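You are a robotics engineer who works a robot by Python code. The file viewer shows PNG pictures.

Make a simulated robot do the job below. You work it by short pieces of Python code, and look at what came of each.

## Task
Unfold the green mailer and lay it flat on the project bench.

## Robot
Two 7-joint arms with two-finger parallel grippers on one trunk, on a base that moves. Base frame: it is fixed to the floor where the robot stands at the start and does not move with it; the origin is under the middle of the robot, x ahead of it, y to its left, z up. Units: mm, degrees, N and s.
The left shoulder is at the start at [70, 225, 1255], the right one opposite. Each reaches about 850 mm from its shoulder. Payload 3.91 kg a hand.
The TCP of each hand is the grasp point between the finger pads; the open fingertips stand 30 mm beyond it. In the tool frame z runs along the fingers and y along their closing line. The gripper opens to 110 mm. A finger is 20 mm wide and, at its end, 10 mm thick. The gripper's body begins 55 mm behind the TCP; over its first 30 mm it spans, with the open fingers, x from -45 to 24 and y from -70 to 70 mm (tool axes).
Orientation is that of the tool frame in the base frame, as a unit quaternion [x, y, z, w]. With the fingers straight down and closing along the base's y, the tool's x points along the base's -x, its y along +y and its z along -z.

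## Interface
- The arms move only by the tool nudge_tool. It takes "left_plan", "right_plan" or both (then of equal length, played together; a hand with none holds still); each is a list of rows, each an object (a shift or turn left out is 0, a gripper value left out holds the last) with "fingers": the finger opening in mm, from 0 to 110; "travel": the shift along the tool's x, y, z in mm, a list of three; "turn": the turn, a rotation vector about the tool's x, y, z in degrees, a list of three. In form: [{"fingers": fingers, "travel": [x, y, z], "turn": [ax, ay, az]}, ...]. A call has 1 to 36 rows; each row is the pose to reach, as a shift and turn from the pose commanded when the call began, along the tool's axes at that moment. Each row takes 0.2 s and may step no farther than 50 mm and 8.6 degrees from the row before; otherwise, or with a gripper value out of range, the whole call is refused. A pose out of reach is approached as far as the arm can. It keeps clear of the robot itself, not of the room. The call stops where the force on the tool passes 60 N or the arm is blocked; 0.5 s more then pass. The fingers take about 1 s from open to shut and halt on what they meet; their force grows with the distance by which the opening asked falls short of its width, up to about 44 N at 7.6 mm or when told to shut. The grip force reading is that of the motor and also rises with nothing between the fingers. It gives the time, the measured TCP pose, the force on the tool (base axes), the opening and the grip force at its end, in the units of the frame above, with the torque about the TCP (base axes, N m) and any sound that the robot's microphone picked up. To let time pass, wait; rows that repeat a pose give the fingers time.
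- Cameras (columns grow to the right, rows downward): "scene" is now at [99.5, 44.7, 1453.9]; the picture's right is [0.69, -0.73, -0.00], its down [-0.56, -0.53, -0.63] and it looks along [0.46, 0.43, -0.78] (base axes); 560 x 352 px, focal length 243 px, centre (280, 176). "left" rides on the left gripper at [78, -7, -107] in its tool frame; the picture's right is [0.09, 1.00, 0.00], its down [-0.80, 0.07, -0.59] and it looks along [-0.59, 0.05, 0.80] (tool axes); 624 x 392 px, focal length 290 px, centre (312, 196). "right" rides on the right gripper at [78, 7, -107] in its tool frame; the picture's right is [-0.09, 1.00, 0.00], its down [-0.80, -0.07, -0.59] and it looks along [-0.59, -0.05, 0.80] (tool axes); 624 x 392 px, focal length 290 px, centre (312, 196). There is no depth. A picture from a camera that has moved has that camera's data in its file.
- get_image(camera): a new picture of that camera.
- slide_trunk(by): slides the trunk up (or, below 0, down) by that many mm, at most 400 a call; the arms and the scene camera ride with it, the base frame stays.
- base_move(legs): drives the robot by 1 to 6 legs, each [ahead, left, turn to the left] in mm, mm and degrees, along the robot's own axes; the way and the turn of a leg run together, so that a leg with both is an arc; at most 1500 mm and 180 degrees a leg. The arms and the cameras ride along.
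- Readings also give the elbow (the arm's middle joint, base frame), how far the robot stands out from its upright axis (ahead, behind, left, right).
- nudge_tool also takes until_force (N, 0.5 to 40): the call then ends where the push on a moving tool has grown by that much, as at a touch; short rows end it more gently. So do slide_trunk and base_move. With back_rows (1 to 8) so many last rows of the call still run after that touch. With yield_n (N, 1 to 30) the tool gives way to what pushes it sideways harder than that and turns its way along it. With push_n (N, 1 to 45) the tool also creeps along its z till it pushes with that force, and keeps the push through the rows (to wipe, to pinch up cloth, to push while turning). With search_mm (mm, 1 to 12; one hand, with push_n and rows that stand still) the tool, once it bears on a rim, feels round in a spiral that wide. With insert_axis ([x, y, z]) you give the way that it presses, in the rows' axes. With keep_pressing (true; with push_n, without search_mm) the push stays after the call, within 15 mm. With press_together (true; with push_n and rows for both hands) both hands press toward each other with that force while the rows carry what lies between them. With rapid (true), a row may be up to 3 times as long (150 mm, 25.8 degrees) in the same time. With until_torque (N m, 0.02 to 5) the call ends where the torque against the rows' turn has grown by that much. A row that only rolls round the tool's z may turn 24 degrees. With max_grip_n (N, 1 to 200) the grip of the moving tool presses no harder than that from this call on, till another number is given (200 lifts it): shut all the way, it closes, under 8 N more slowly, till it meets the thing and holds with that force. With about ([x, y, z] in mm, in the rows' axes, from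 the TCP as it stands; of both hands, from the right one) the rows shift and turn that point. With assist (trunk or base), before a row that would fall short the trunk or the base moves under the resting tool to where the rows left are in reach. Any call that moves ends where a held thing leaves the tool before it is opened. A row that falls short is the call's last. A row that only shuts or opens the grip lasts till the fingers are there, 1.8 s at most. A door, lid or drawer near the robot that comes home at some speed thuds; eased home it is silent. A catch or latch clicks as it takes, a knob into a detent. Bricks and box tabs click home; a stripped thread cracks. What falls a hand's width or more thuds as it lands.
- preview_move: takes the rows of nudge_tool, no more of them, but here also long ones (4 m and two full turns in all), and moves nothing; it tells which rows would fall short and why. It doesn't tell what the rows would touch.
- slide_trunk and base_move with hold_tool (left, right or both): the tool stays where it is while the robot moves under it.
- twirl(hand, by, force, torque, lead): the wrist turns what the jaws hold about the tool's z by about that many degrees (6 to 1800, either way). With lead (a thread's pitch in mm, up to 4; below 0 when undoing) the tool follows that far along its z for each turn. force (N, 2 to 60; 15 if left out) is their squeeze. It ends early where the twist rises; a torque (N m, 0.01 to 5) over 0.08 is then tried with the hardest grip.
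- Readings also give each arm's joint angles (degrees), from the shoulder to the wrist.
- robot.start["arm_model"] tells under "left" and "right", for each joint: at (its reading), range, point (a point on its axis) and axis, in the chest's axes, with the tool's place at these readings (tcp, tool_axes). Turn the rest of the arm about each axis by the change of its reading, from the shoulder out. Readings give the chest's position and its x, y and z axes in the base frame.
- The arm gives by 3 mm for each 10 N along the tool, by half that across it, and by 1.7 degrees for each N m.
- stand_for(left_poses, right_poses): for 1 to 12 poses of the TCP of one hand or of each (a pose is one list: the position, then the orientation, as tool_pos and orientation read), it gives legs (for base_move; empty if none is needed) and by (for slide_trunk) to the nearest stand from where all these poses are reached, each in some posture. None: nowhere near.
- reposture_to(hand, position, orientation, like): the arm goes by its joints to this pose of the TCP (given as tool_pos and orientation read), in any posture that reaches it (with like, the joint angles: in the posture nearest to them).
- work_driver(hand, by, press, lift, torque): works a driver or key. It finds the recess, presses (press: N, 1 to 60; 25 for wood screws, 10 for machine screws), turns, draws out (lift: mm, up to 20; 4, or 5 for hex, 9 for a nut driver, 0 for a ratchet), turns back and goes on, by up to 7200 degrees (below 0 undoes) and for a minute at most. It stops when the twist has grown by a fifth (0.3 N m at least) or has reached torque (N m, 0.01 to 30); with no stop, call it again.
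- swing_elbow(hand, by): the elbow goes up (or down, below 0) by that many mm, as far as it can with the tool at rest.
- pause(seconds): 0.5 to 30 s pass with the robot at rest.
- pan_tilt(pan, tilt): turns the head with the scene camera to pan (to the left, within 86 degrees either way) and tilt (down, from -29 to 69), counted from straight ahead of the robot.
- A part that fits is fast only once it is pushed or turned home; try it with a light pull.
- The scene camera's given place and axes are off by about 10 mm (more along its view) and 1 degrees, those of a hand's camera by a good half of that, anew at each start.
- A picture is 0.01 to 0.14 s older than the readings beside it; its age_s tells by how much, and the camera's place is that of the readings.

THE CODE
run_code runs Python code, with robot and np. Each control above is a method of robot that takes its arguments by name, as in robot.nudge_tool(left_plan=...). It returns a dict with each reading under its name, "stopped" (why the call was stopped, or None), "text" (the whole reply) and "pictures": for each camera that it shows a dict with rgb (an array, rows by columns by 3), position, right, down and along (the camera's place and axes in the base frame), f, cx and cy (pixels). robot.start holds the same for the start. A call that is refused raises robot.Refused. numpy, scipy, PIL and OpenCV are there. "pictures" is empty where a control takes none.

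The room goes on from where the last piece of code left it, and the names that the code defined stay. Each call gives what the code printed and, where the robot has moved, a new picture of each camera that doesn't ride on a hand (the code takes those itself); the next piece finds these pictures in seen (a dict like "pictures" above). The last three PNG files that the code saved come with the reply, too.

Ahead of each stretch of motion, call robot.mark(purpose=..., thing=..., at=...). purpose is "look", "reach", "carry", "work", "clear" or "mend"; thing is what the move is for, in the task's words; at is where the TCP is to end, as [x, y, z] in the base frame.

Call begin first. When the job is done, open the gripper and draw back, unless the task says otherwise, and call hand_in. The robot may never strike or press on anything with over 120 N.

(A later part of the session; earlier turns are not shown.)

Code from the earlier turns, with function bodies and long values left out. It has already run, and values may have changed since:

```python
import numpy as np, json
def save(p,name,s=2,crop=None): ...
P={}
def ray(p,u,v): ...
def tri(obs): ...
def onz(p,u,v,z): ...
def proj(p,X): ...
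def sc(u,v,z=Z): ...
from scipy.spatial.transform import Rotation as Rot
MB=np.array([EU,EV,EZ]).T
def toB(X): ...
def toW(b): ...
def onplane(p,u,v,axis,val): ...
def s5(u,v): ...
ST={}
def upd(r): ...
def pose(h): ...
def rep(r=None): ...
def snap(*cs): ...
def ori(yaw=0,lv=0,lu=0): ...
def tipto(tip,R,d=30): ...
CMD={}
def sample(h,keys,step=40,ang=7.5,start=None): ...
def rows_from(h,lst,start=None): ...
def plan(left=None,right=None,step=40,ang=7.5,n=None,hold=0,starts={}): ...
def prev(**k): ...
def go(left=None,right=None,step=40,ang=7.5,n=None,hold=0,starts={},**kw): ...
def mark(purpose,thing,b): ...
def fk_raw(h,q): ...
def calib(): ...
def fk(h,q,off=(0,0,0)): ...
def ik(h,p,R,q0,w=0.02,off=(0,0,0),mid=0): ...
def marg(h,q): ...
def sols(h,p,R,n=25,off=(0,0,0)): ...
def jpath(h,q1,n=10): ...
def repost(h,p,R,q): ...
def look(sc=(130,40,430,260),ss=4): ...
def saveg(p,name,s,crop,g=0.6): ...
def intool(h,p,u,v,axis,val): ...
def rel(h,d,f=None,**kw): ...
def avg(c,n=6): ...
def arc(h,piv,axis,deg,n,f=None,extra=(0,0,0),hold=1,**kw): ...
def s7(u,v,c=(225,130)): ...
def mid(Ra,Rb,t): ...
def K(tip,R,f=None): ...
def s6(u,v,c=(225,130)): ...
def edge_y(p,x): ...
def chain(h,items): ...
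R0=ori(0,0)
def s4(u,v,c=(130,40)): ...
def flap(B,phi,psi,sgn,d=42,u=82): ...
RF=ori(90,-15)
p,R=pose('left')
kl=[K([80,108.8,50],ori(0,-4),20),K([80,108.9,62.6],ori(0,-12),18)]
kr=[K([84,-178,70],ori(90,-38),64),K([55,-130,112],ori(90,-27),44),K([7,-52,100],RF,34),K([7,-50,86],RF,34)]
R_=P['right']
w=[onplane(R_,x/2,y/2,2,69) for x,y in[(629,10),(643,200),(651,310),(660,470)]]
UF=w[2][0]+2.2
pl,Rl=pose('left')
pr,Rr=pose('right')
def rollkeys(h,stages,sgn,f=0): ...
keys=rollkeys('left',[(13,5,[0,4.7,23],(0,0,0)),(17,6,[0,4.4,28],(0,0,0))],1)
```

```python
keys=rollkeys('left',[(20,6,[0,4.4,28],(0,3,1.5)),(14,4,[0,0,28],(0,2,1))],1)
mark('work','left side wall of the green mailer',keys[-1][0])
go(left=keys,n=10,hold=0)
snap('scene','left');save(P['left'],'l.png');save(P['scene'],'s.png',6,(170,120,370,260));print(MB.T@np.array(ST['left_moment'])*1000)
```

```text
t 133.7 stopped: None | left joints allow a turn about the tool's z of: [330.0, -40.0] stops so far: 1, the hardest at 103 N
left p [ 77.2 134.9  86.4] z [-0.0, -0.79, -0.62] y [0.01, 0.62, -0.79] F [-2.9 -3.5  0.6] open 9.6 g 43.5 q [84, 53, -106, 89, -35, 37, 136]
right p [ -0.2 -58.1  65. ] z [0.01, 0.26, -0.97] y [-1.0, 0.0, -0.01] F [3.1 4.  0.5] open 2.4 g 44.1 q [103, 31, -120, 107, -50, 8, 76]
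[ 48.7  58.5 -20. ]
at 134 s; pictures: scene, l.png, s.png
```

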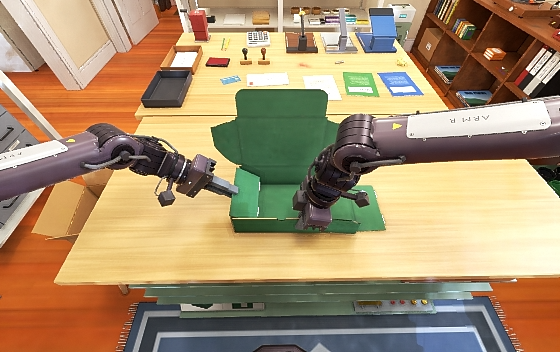

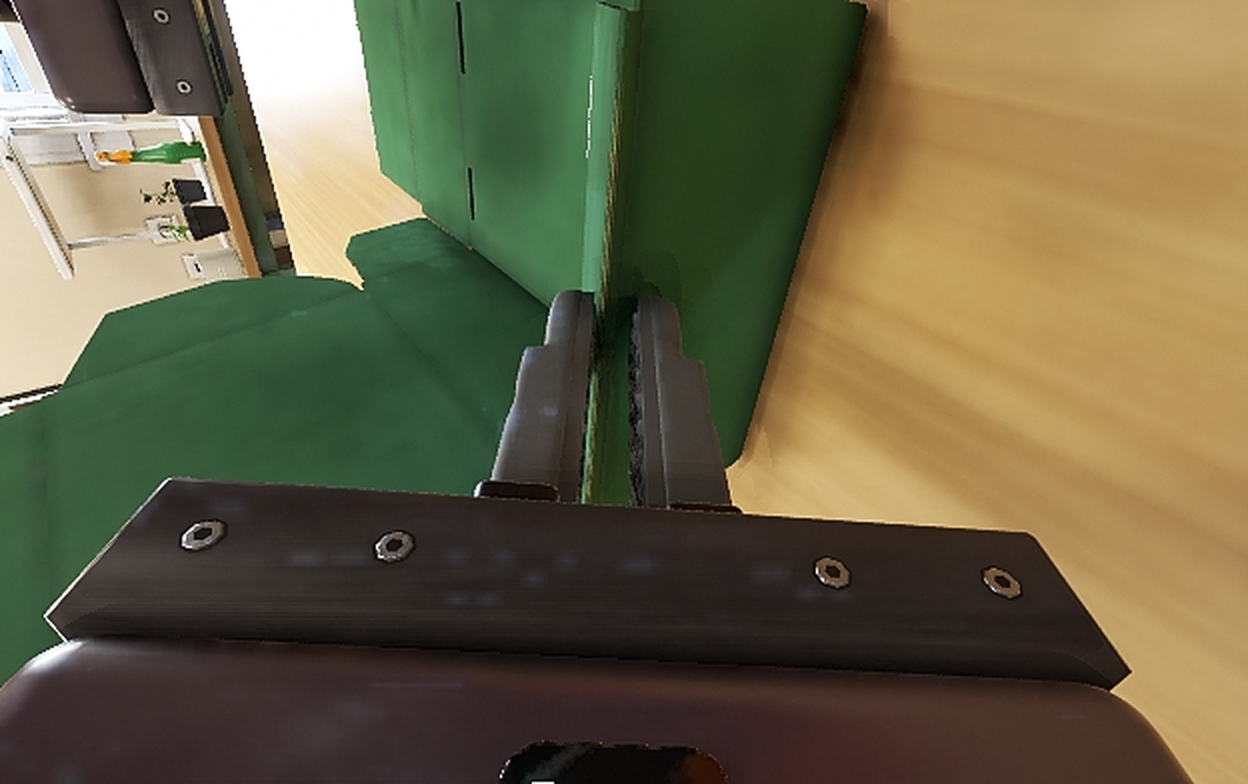

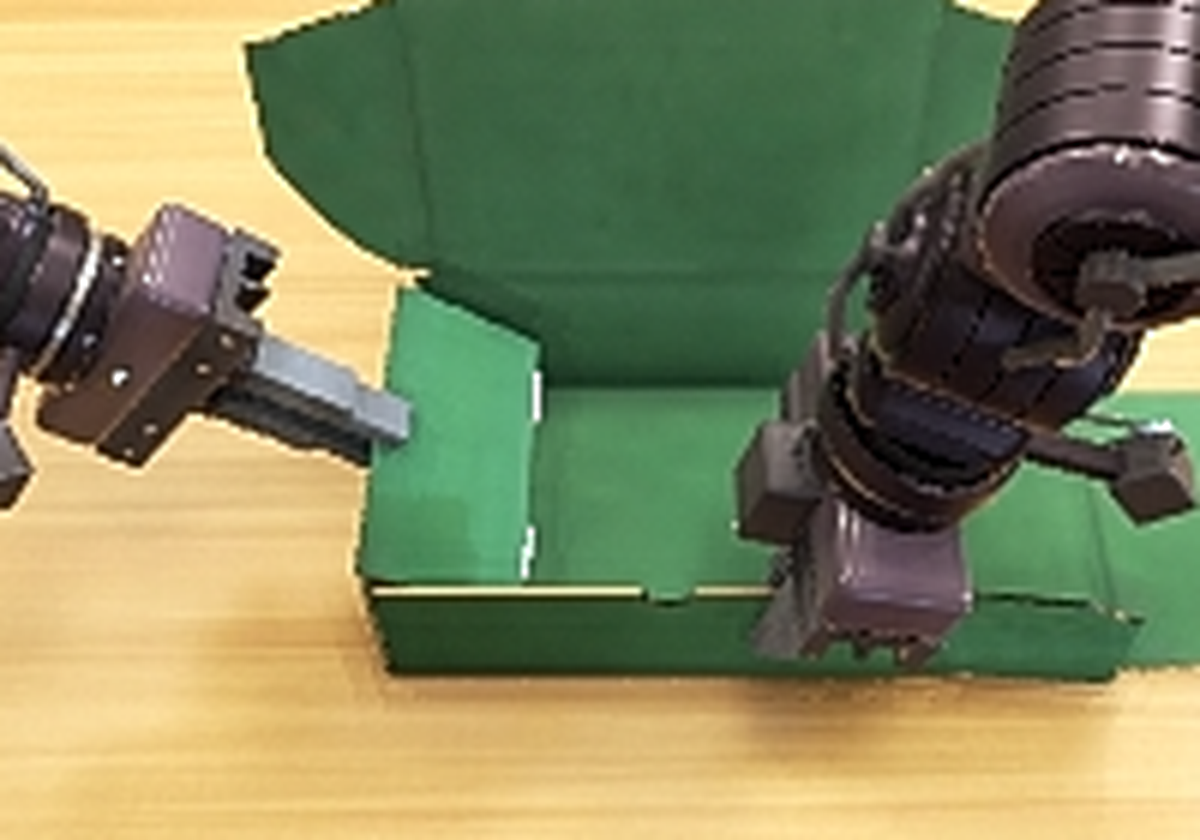

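```python
keys=rollkeys('left',[(28,8,[0,3,28],(0,2,1))],1)
mark('work','left side wall of the green mailer',keys[-1][0])
go(left=keys,n=8,hold=0)
snap('scene');save(P['scene'],'s0.png',6,(170,120,370,260))
p,R=pose('left')
mark('clear','left side wall of the green mailer',p+[0,26,10])
CMD['leftf']=30
go(left=[(p+[0,1,0],R,30)],n=2,hold=1)
go(left=[(p+[0,26,12],R,36)],n=2,hold=1)
snap('scene','left');save(P['left'],'l.png');save(P['scene'],'s.png',5,(150,70,390,260))
```

```text
t 135.8 stopped: None | left joints allow a turn about the tool's z of: [360.0, -80.0] stops so far: 1, the hardest at 103 N
left p [ 79.  145.6  76.1] z [-0.0, -0.98, -0.18] y [0.01, 0.18, -0.98] F [-3.1 -1.   2.7] open 2.7 g 44.0 q [63, 53, -95, 76, -13, 61, 137]
right p [ -0.5 -57.6  63.7] z [0.01, 0.26, -0.97] y [-1.0, 0.0, -0.01] F [ 2.   1.3 -0.6] open 2.4 g 44.7 q [103, 31, -121, 106, -49, 7, 76]
t 137.9 stopped: None | left joints allow a turn about the tool's z of: [360.0, -80.0] stops so far: 1, the hardest at 103 N
left p [ 78.1 147.2  74.3] z [0.0, -0.98, -0.17] y [0.01, 0.17, -0.98] F [ 0.3  1.3 -0.7] open 30.0 g 0.7 q [62, 53, -94, 76, -12, 61, 137]
right p [  0.1 -57.6  64.4] z [0.0, 0.26, -0.97] y [-1.0, 0.0, 0.0] F [-0.9 -2.2  1.8] open 2.3 g 43.5 q [103, 31, -121, 106, -49, 8, 75]
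t 138.9 stopped: None | left joints allow a turn about the tool's z of: [360.0, -80.0] stops so far: 1, the hardest at 103 N
left p [ 79.6 170.4  88.9] z [-0.0, -0.98, -0.18] y [0.01, 0.18, -0.98] F [ 0.8 -0.2 -0.1] open 36.0 g 0.3 q [65, 55, -95, 76, -15, 64, 136]
right p [  0.2 -57.1  64.4] z [-0.0, 0.26, -0.97] y [-1.0, -0.0, -0.0] F [0.  0.4 0.1] open 2.3 g 43.8 q [103, 31, -121, 106, -49, 8, 75]
at 139 s; pictures: scene, s0.png, l.png, s.png
```

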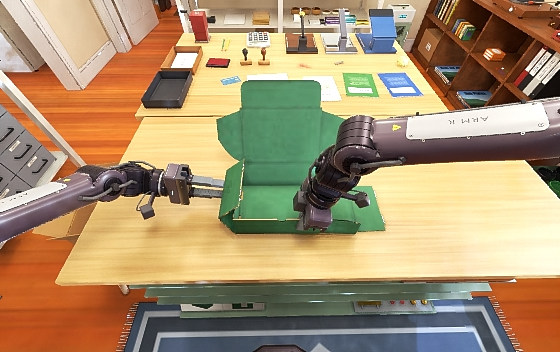

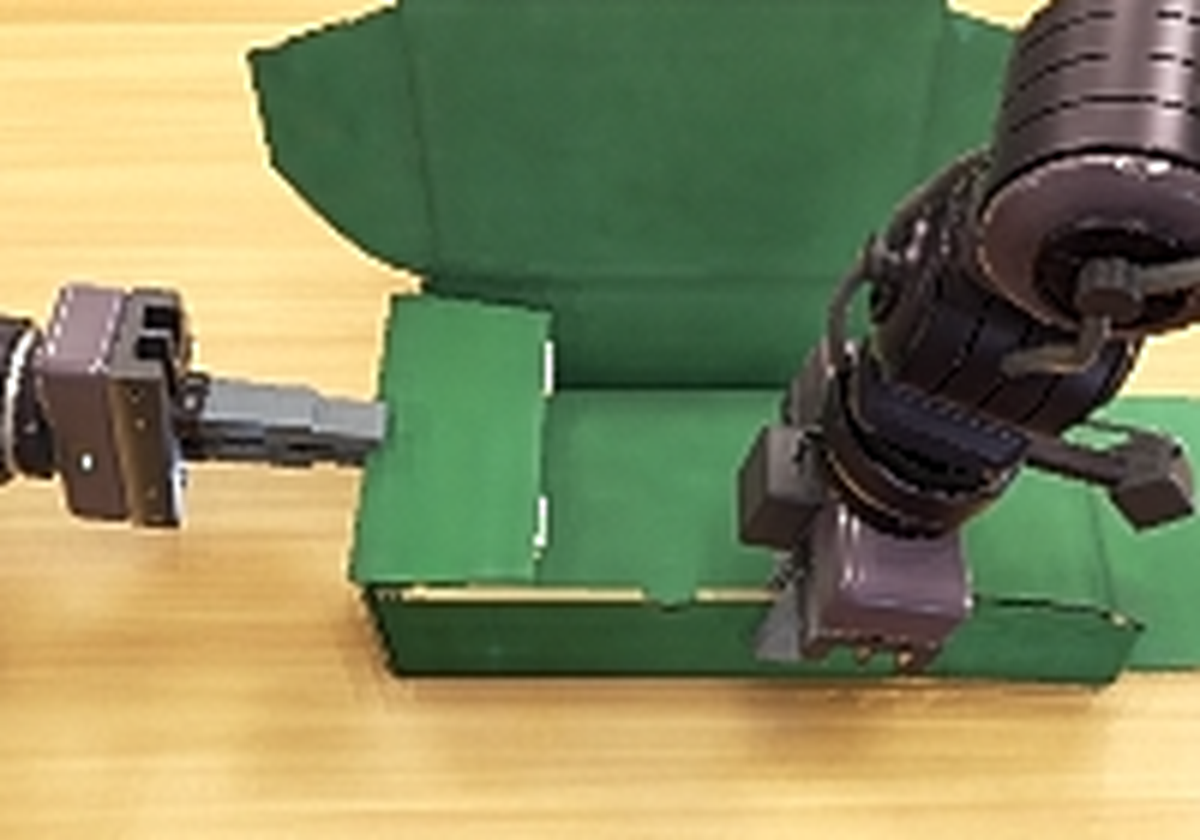

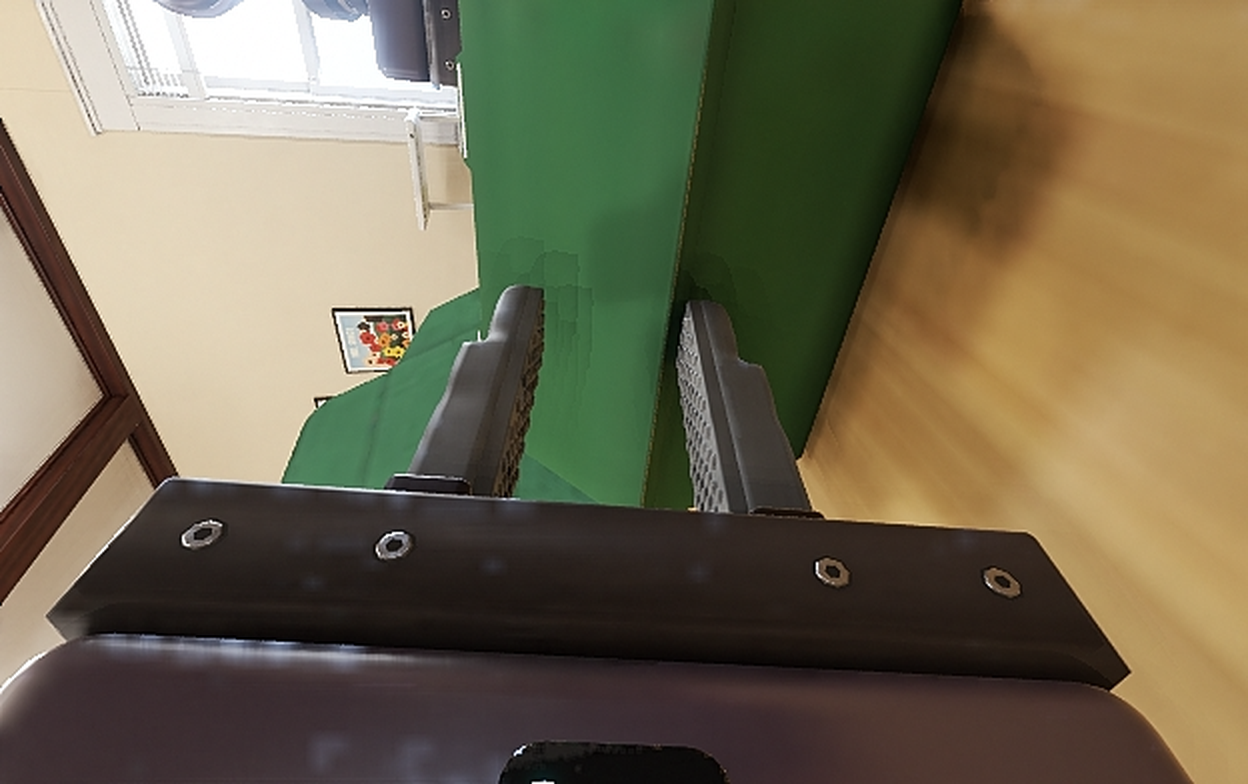

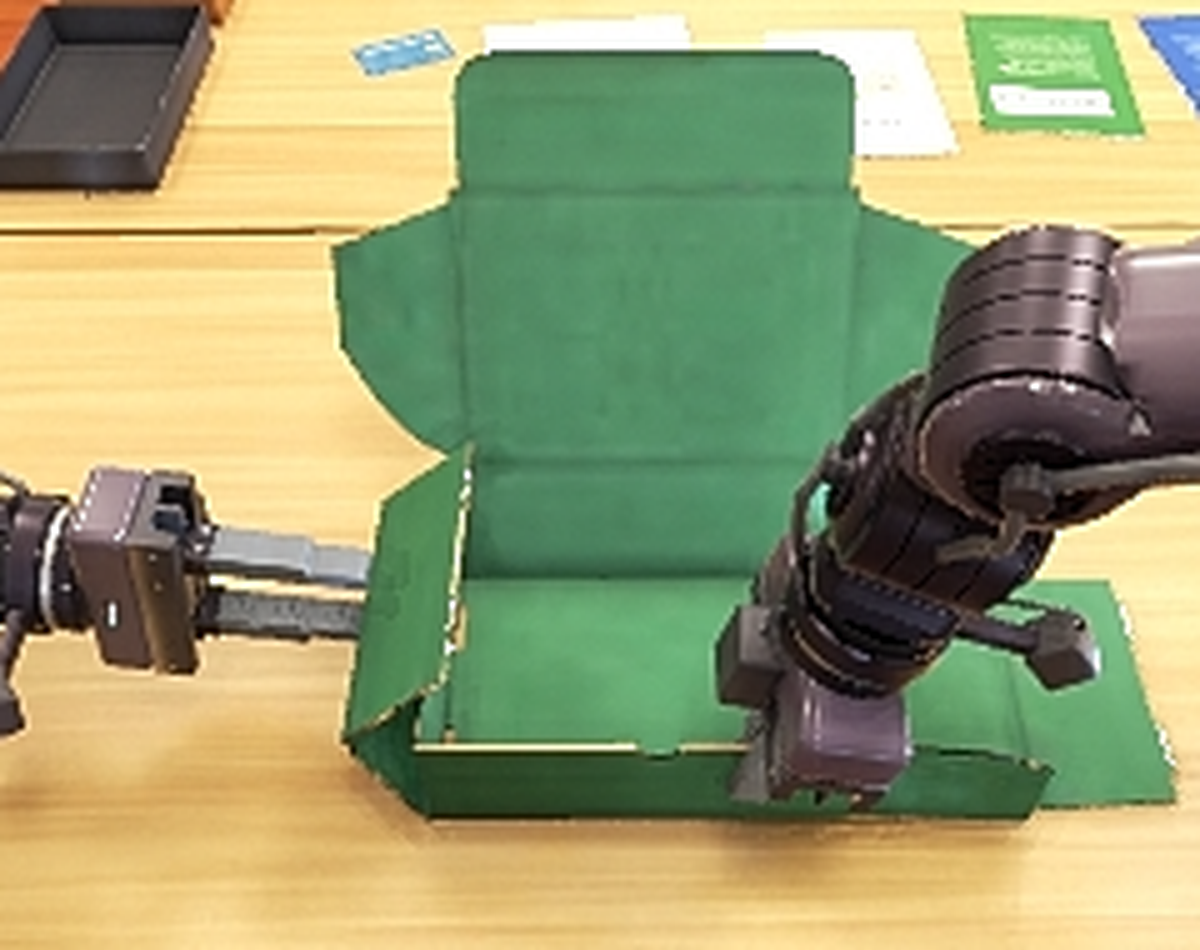

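```python
S,L=P['scene'],P['left']
def s5c(u,v,c=(150,70)): return c[0]+u/5,c[1]+v/5
for n,a,u in [('fold front',(345,742),4),('edge front',(440,687),4),('edge back',(470,445),151),('fold back',(383,503),151),('D front',(428,817),0),('frontwall top L',(415,747),0)]: print(n,onplane(S,*s5c(*a),0,u))
for n,a in [('lid hinge L',(462,457)),('lid top L',(452,195)),('tuck L',(457,75))]: print(n,onplane(S,*s5c(*a),1,107))
p,R=pose('left')
keys=[K([79,168,118],mid(R,R0,.25),50),K([79,150,152],mid(R,R0,.65),72),K([79,119,140],R0,88)]
prev(left=keys)
mark('reach','inner left wall of the green mailer',keys[-1][0])
go(left=keys,step=28,ang=7)
snap('scene','left');save(P['left'],'l.png');save(P['scene'],'s.png',5,(150,70,390,260))
```

```text
fold front [  4.  155.4  52.8]
edge front [  4.  100.9 104.2]
edge back [151.   99.8 114.6]
fold back [151.  154.9  66.7]
D front [  0.  123.6 -21.2]
frontwall top L [  0.  119.4  55. ]
lid hinge L [158.6 107.   97. ]
lid top L [240.1 107.  211.3]
tuck L [303.1 107.  243.4]
every row is in reach
t 142.4 stopped: None | left joints allow a turn about the tool's z of: [340.0, -20.0] stops so far: 1, the hardest at 103 N
left p [ 79.3 117.9 170.5] z [-0.0, 0.0, -1.0] y [0.0, 1.0, 0.0] F [ 0.2 -0.5  1.3] open 88.0 g 0.0 q [113, 24, -116, 89, -74, 21, 153]
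right p [  0.6 -59.1  64.2] z [0.0, 0.26, -0.97] y [-1.0, -0.0, -0.0] F [-0.4 -0.2  1.4] open 2.3 g 44.1 q [103, 31, -121, 107, -50, 8, 75]
at 142 s; pictures: scene, l.png, s.png
```

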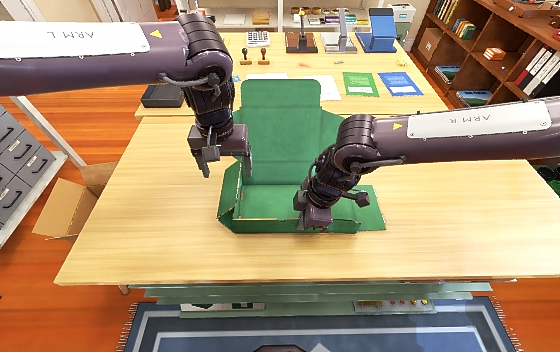

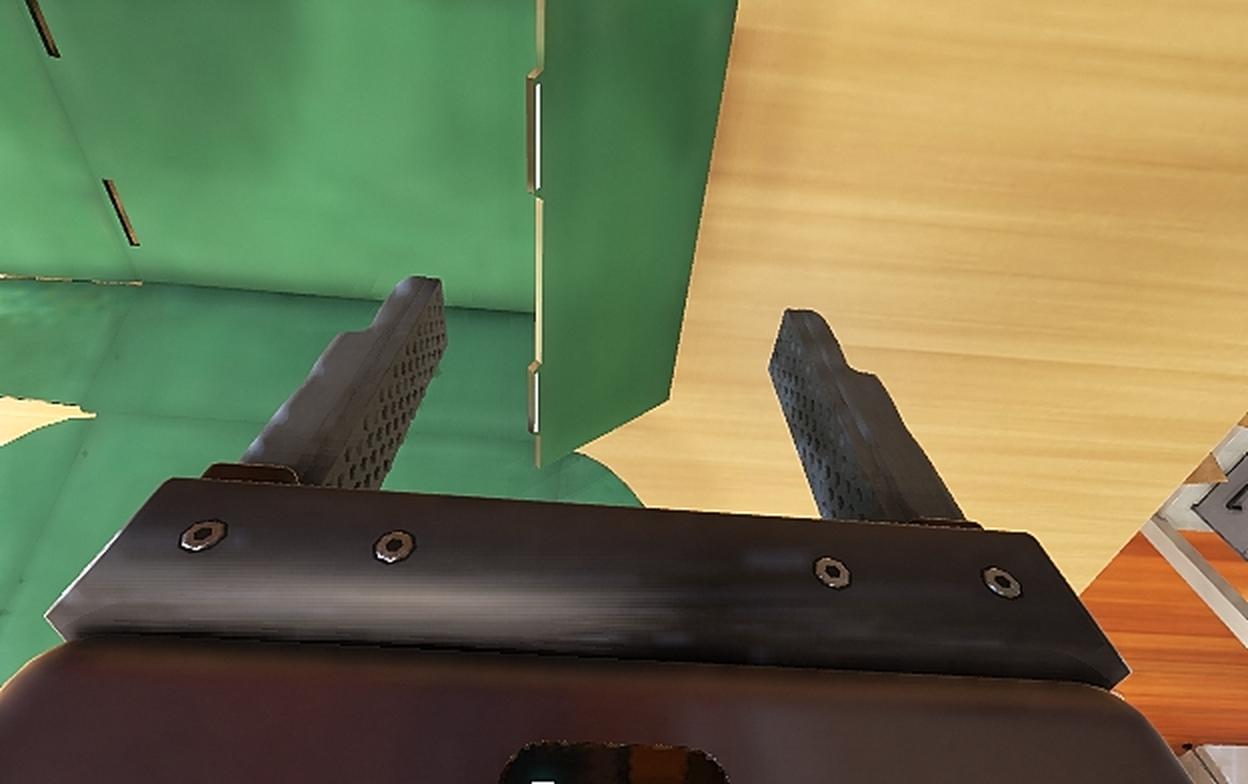

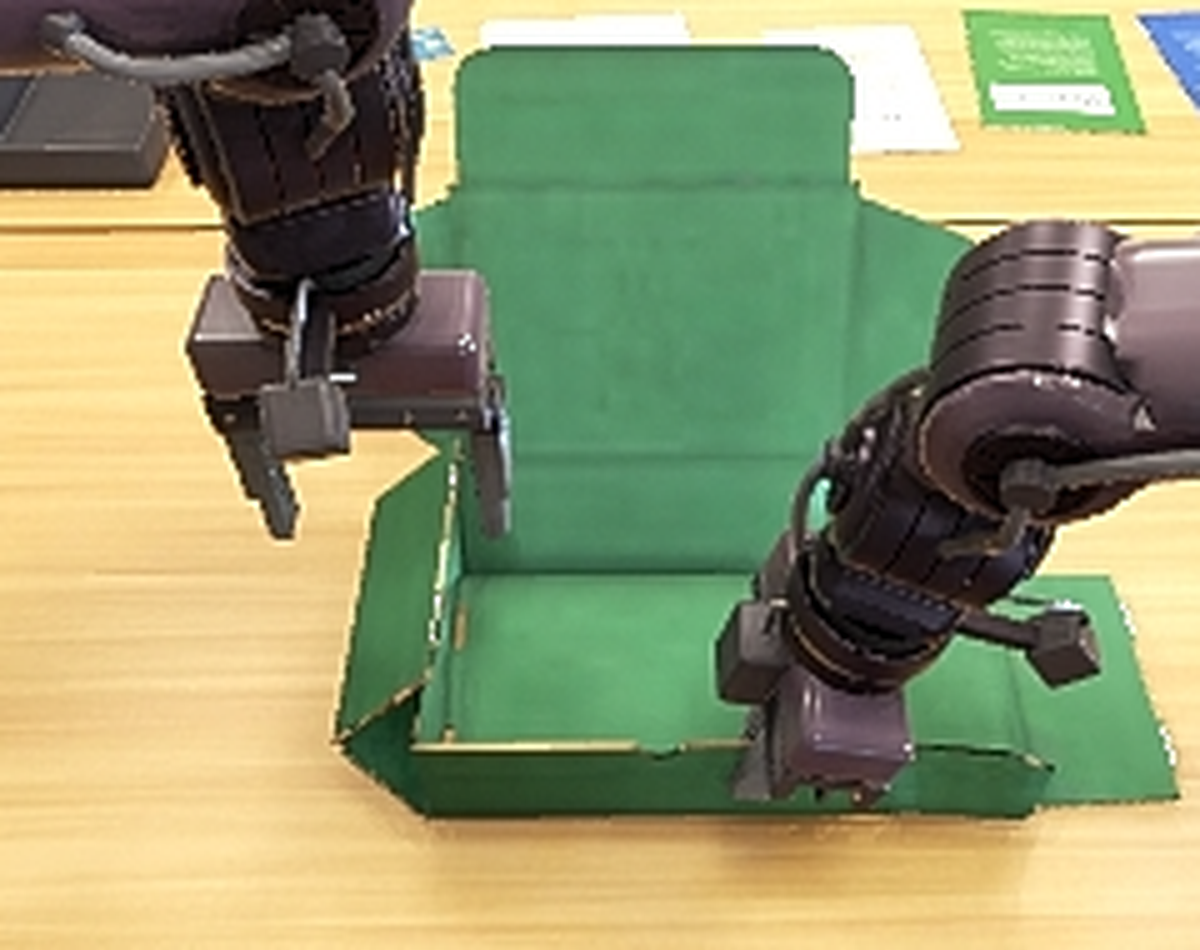

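```python
S,L=P['scene'],P['left']
for n,a,b in [('edge back',(459,441),(538,467)),('fold back',(375,500),(669,399))]:
    x,e=tri([(S,*s5c(*a)),(L,b[0]/2,b[1]/2)]);print(n,toB(x),e,onplane(L,b[0]/2,b[1]/2,0,153))
print('edge',[onplane(L,x/2,y/2,2,117) for x,y in[(541,5),(539,280),(538,467)]])
print('fold',[onplane(L,x/2,y/2,2,66) for x,y in[(738,5),(700,225),(669,399)]])
print('floor back R',onplane(L,140/2,283/2,2,-3),onplane(L,533/2,313/2,2,-3))
```

```text
edge back [116.6  96.1 154.8] [2.8, 2.8] [153.   92.  121.4]
fold back [118.  141.  112.3] [6.6, 6.6] [153.  143.7  74.1]
edge [array([ 10.9,  92.2, 117. ]), array([ 79.8,  91.8, 117. ]), array([157.3,  91.5, 117. ])]
fold [array([  8.8, 145.7,  66. ]), array([ 77.3, 145.6,  66. ]), array([159.1, 145. ,  66. ])]
floor back R [ 159.1 -131.4   -3. ] [158.9  74.6  -3. ]
at 142 s; pictures: none, as the robot has not moved
```

```python
UL=79
mark('work','inner left wall of the green mailer',[UL,146,118])
go(left=[K([UL,118,100],R0,78),K([UL,118,59],R0,72)],step=22)
go(left=[K([UL,125,59],R0,50),K([UL,135,63],R0,28),K([UL,142,75],R0,13),K([UL,146,88],R0,7)],n=9)
rel('left',[0,0,0],0,n=1,hold=1,max_grip_n=20)
snap('scene','left');save(P['left'],'l.png');save(P['scene'],'s.png',5,(150,70,390,260))
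```

```text
t 144.3 stopped: None | left joints allow a turn about the tool's z of: [340.0, -20.0] stops so far: 1, the hardest at 103 N
left p [ 81.3 119.5  89.9] z [0.01, 0.0, -1.0] y [0.0, 1.0, 0.0] F [-1.   0.3  0.2] open 71.9 g 0.0 q [104, 23, -119, 87, -67, 14, 154]
right p [  0.7 -59.   64.2] z [0.0, 0.26, -0.97] y [-1.0, -0.0, -0.0] F [-0.3 -0.   0.2] open 2.3 g 44.0 q [103, 31, -121, 106, -49, 8, 75]
t 146.6 stopped: None | left joints allow a turn about the tool's z of: [330.0, -20.0] stops so far: 1, the hardest at 103 N
left p [ 76.3 145.5 115.9] z [-0.01, -0.0, -1.0] y [0.0, 1.0, -0.0] F [-0.6  0.3 -1.5] open 6.2 g 0.7 q [108, 27, -119, 90, -69, 16, 151]
right p [  0.7 -58.9  64.4] z [-0.0, 0.26, -0.97] y [-1.0, -0.0, -0.0] F [ 0.5 -0.   0.8] open 2.3 g 44.2 q [103, 31, -121, 106, -49, 8, 75]
t 148.3 stopped: None | left joints allow a turn about the tool's z of: [330.0, -20.0] stops so far: 1, the hardest at 103 N
left p [ 78.  146.3 116.4] z [0.0, 0.0, -1.0] y [-0.0, 1.0, 0.0] F [3.3 2.2 2.8] open 2.4 g 20.9 q [108, 27, -119, 90, -69, 16, 152]
right p [  0.6 -59.2  64. ] z [0.0, 0.26, -0.97] y [-1.0, -0.0, -0.0] F [ 0.8 -1.7  0.3] open 2.3 g 44.0 q [103, 31, -121, 106, -49, 8, 75]
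at 148 s; pictures: scene, l.png, s.png
```

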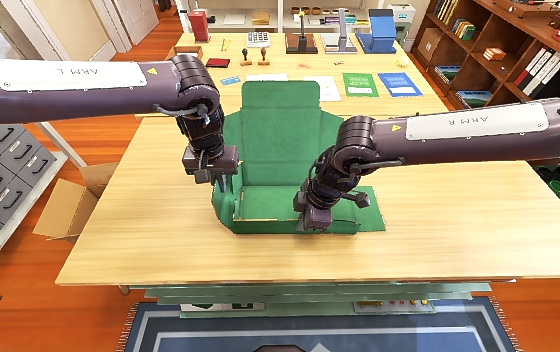

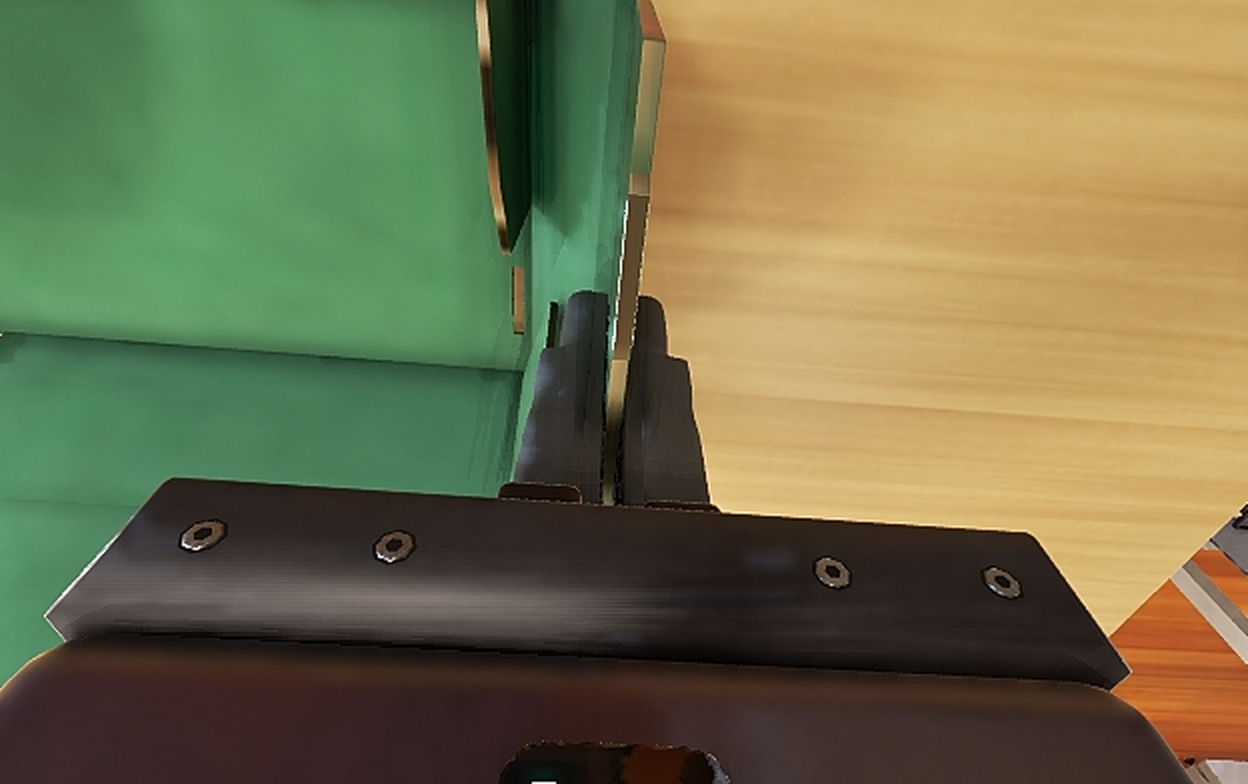

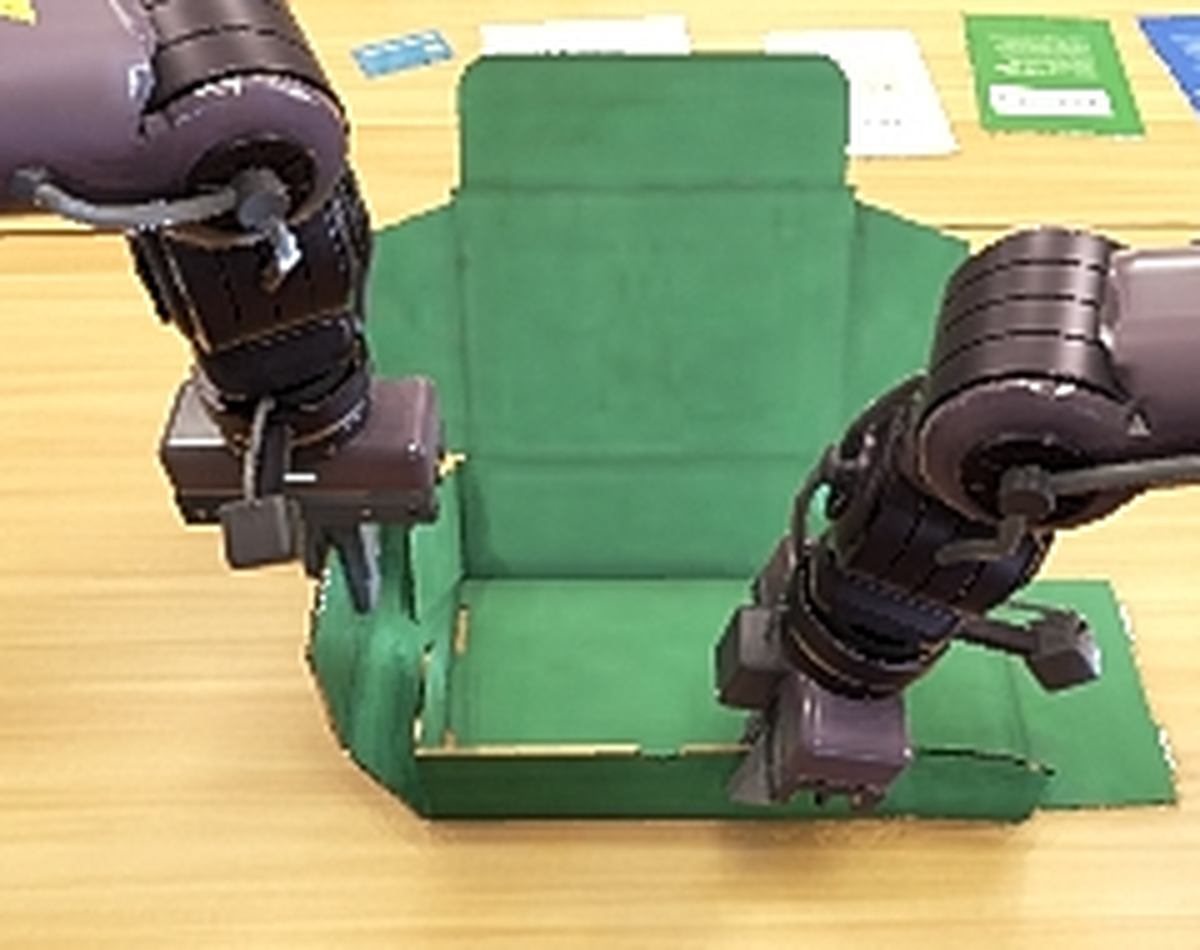

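```python
p,R=pose('left');tipL=p+R.apply([0,0,30]);DL=17
t0,_=flap((0,0),64,90,1,DL);BL=tipL[1:]-t0[1:];UL=tipL[0];print(tipL,BL)
keys=[K(*flap(BL,64,90-81*s,1,DL,UL),0) for s in np.linspace(0,1,13)[1:]]
prev(left=keys)
mark('work','left side wall of the green mailer',keys[-1][0])
go(left=keys,n=13,hold=1)
snap('scene','left','right');save(P['right'],'r.png');save(P['scene'],'s.png',5,(130,70,390,260))
```

```text
[ 78.  146.3  86.4] [112.8  -3. ]
every row is in reach
t 151.4 stopped: None | left joints allow a turn about the tool's z of: [360.0, -90.0] stops so far: 1, the hardest at 103 N
left p [ 77.1 199.5  75.6] z [-0.0, -0.99, -0.15] y [-0.0, 0.15, -0.99] F [-0.1  1.5  1.4] open 2.4 g 21.0 q [62, 55, -94, 71, -14, 69, 135]
right p [  0.5 -58.7  64.5] z [-0.0, 0.26, -0.97] y [-1.0, -0.0, 0.0] F [-0.3 -0.7  0.8] open 2.3 g 43.9 q [103, 31, -121, 106, -49, 8, 75]
at 151 s; pictures: scene, r.png, s.png
```

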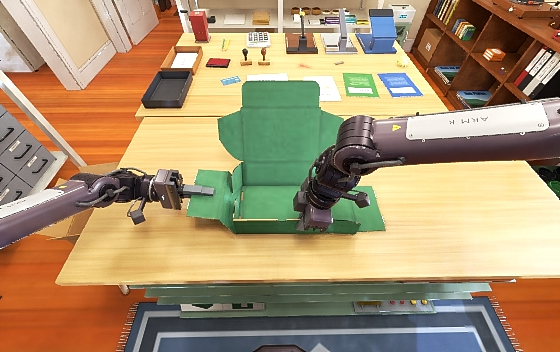

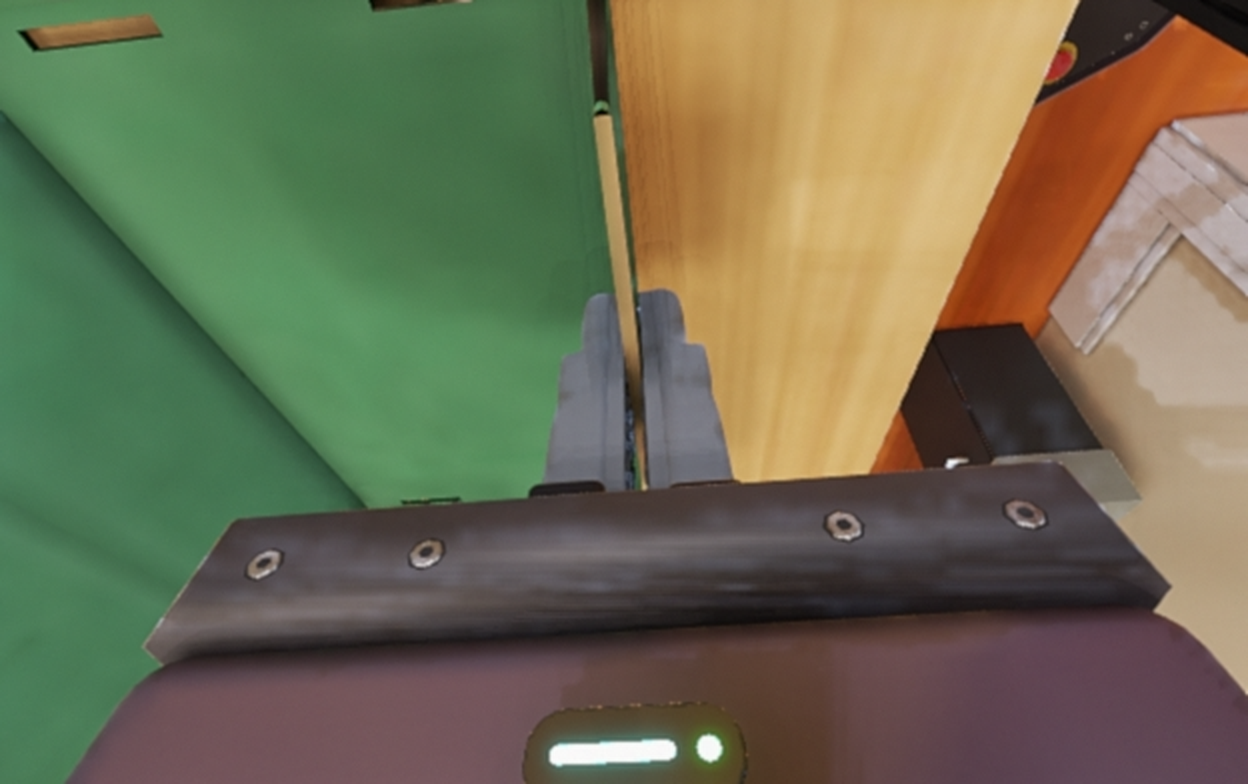

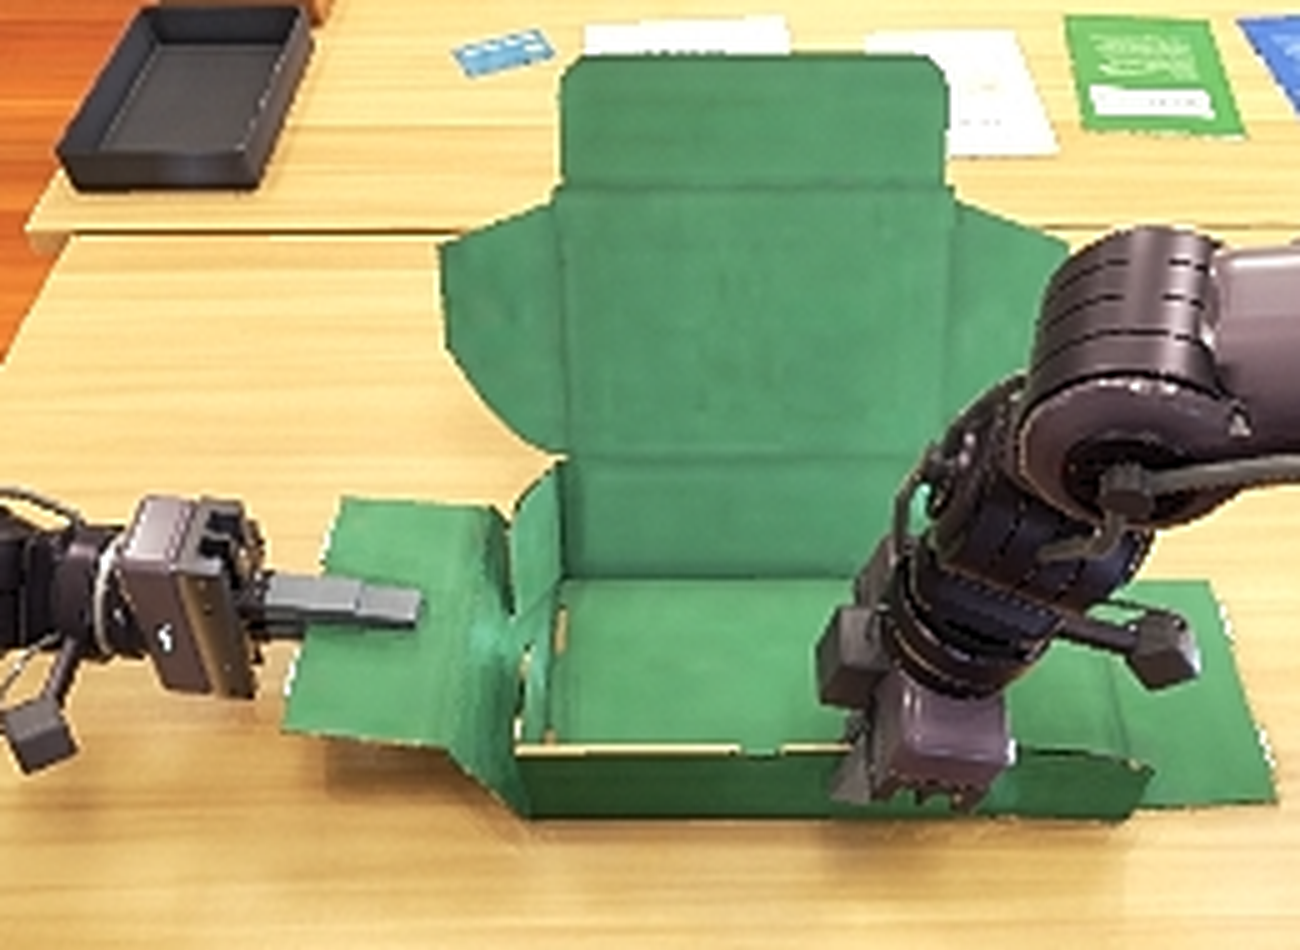

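```python
R_=P['right'];print('bench edge',[onplane(R_,x/2,y/2,2,-4) for x,y in[(1078,0),(985,213),(871,472)]])
PR0,RR0=pose('right');D0=np.array([0,BL[0],BL[1]])
def both(rho,zD,phi,psi,du=0,dv=0):
    Q=Rot.from_rotvec([np.radians(rho),0,0]);D=np.array([du,BL[0]+dv,zD])
    kr=(D+Q.apply(PR0-D0),Q*RR0,0)
    kl=K(*flap(D[1:],phi,psi,1,DL,UL+du),0)
    return kl,kr
def lerp(a,b,n): return [tuple(np.array(a,float)+(np.array(b,float)-np.array(a,float))*s) for s in (1-np.cos(np.linspace(0,np.pi,n+1)[1:]))/2*.5+np.linspace(0,1,n+1)[1:]*.5]
def rows2(states):
    ks=[both(*s) for s in states]
    return dict(left_plan=rows_from('left',[k[0] for k in ks]),right_plan=rows_from('right',[k[1] for k in ks]))
s0=(0,BL[1],64,9,0,0);s1=(12,100,-15.5,0,0,0);s2=(8,37,10,22,-126,0)
st=lerp(s0,s1,12)
print(robot.preview_move(**rows2(st+lerp(s1,s2,12)))['text'][:500])
mark('work','left side wall of the green mailer',both(*s1)[1][0])
rep(robot.nudge_tool(**rows2(st+[st[-1]]*2)))
snap('scene','left');save(P['left'],'l.png');save(P['scene'],'s.png',5,(130,60,400,260))
```

```text
bench edge [array([-109. , -104.9,   -4. ]), array([-110.4,  -48.1,   -4. ]), array([-113.9,  106.5,   -4. ])]
every row is in reach
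t 154.7 stopped: None | left joints allow a turn about the tool's z of: [340.0, -100.0] right joints allow a turn about the tool's z of: [110.0, -250.0] stops so far: 1, the hardest at 103 N
left p [ 77.3 238.3  78.4] z [-0.0, -1.0, -0.0] y [-0.01, 0.0, -1.0] F [1.7 7.4 1.1] open 2.4 g 21.8 q [55, 54, -88, 62, -12, 82, 135]
right p [  0.5 -69.4 130.3] z [-0.0, 0.44, -0.9] y [-1.0, -0.0, 0.0] F [-1.7 -7.6 -1.6] open 2.3 g 44.4 q [107, 44, -116, 113, -48, 15, 72]
at 155 s; pictures: scene, l.png, s.png
```

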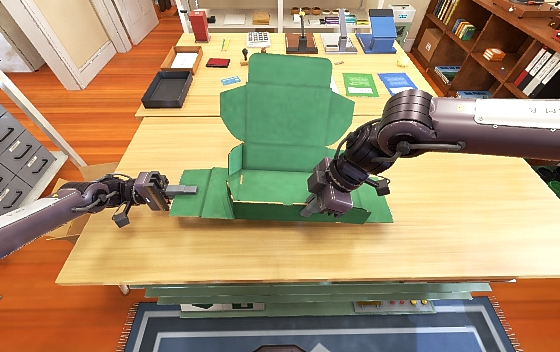

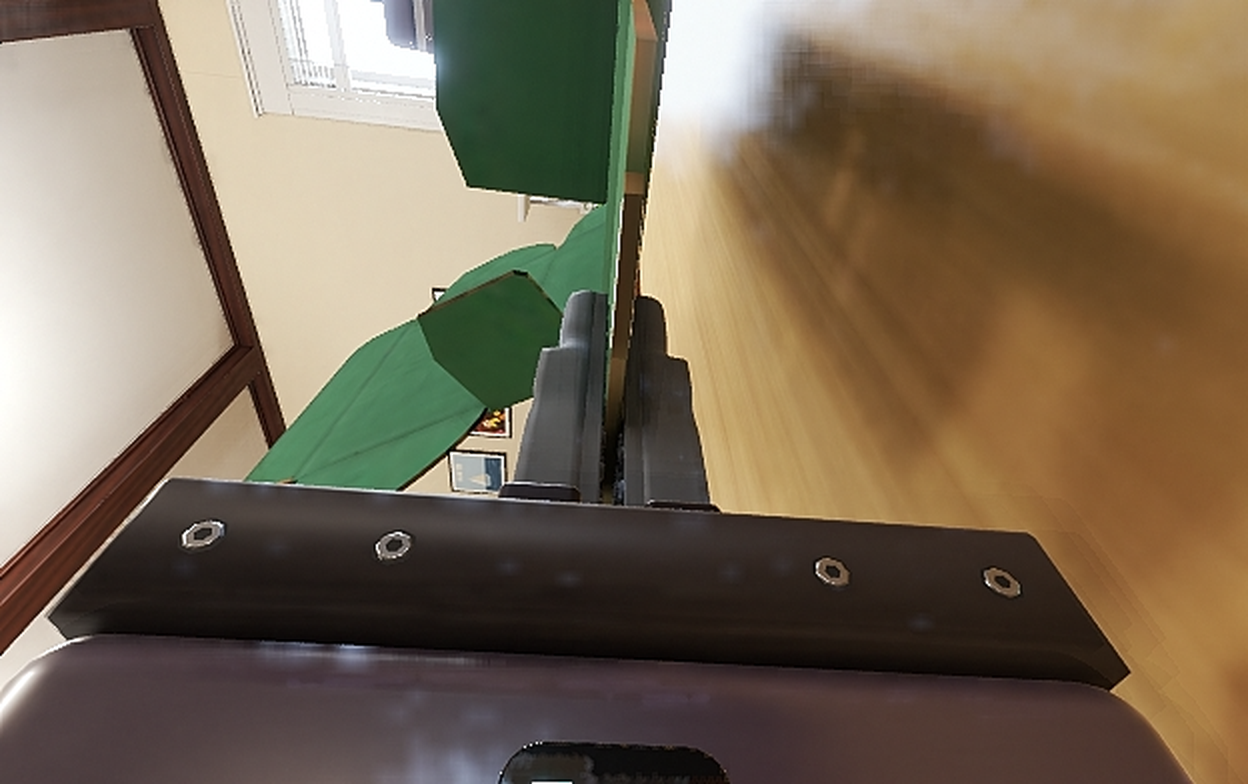

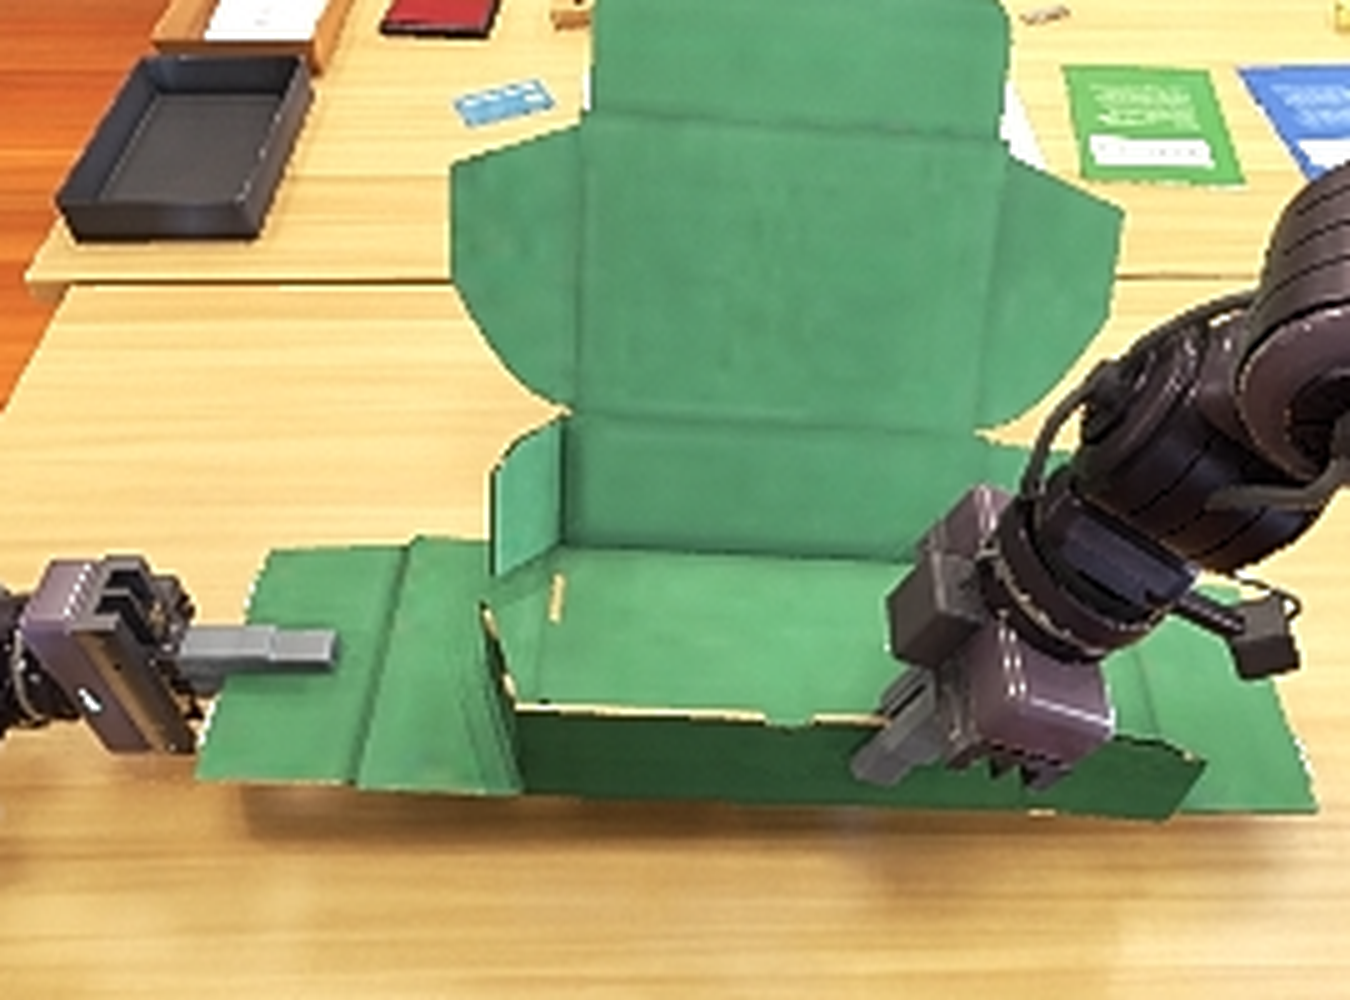

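```python
S=avg('scene',4);P['scene']=S
def s5d(u,v): return 130+u/5,60+v/5
for n,a,u in [('B front',(1055,812),-3),('D front',(522,795),-3),('h1 front',(358,790),-3),('h2 front',(352,778),3),('edge front',(195,778),4),('fw top L',(515,708),-1),('fw top R',(1120,735),-1),('D back',(562,547),157),('h1 back',(417,535),160),('h2 back',(410,547),154),('edge back',(273,550),152)]:
    print(n,onplane(S,*s5d(*a),0,u))
saveg(S,'s.png',12,(160,155,260,230),0.8)
print(both(*s1)[0][0],both(*s1)[1][0])
```

```text
B front [  -3.  -151.1   46.8]
D front [ -3.  114.4  62.7]
h1 front [ -3.  194.   67.2]
h2 front [  3.  197.9  68.4]
edge front [  4.  276.2  66.4]
fw top L [ -1.  107.2 136.4]
fw top R [  -1.  -168.1  115.2]
D back [157.  110.5  65.6]
h1 back [160.  192.9  72.3]
h2 back [154.  196.6  68.7]
edge back [152.  274.5  68.2]
[ 78.  237.   79.5] [  0.5 -69.  130.4]
at 155 s; pictures: s.png
```

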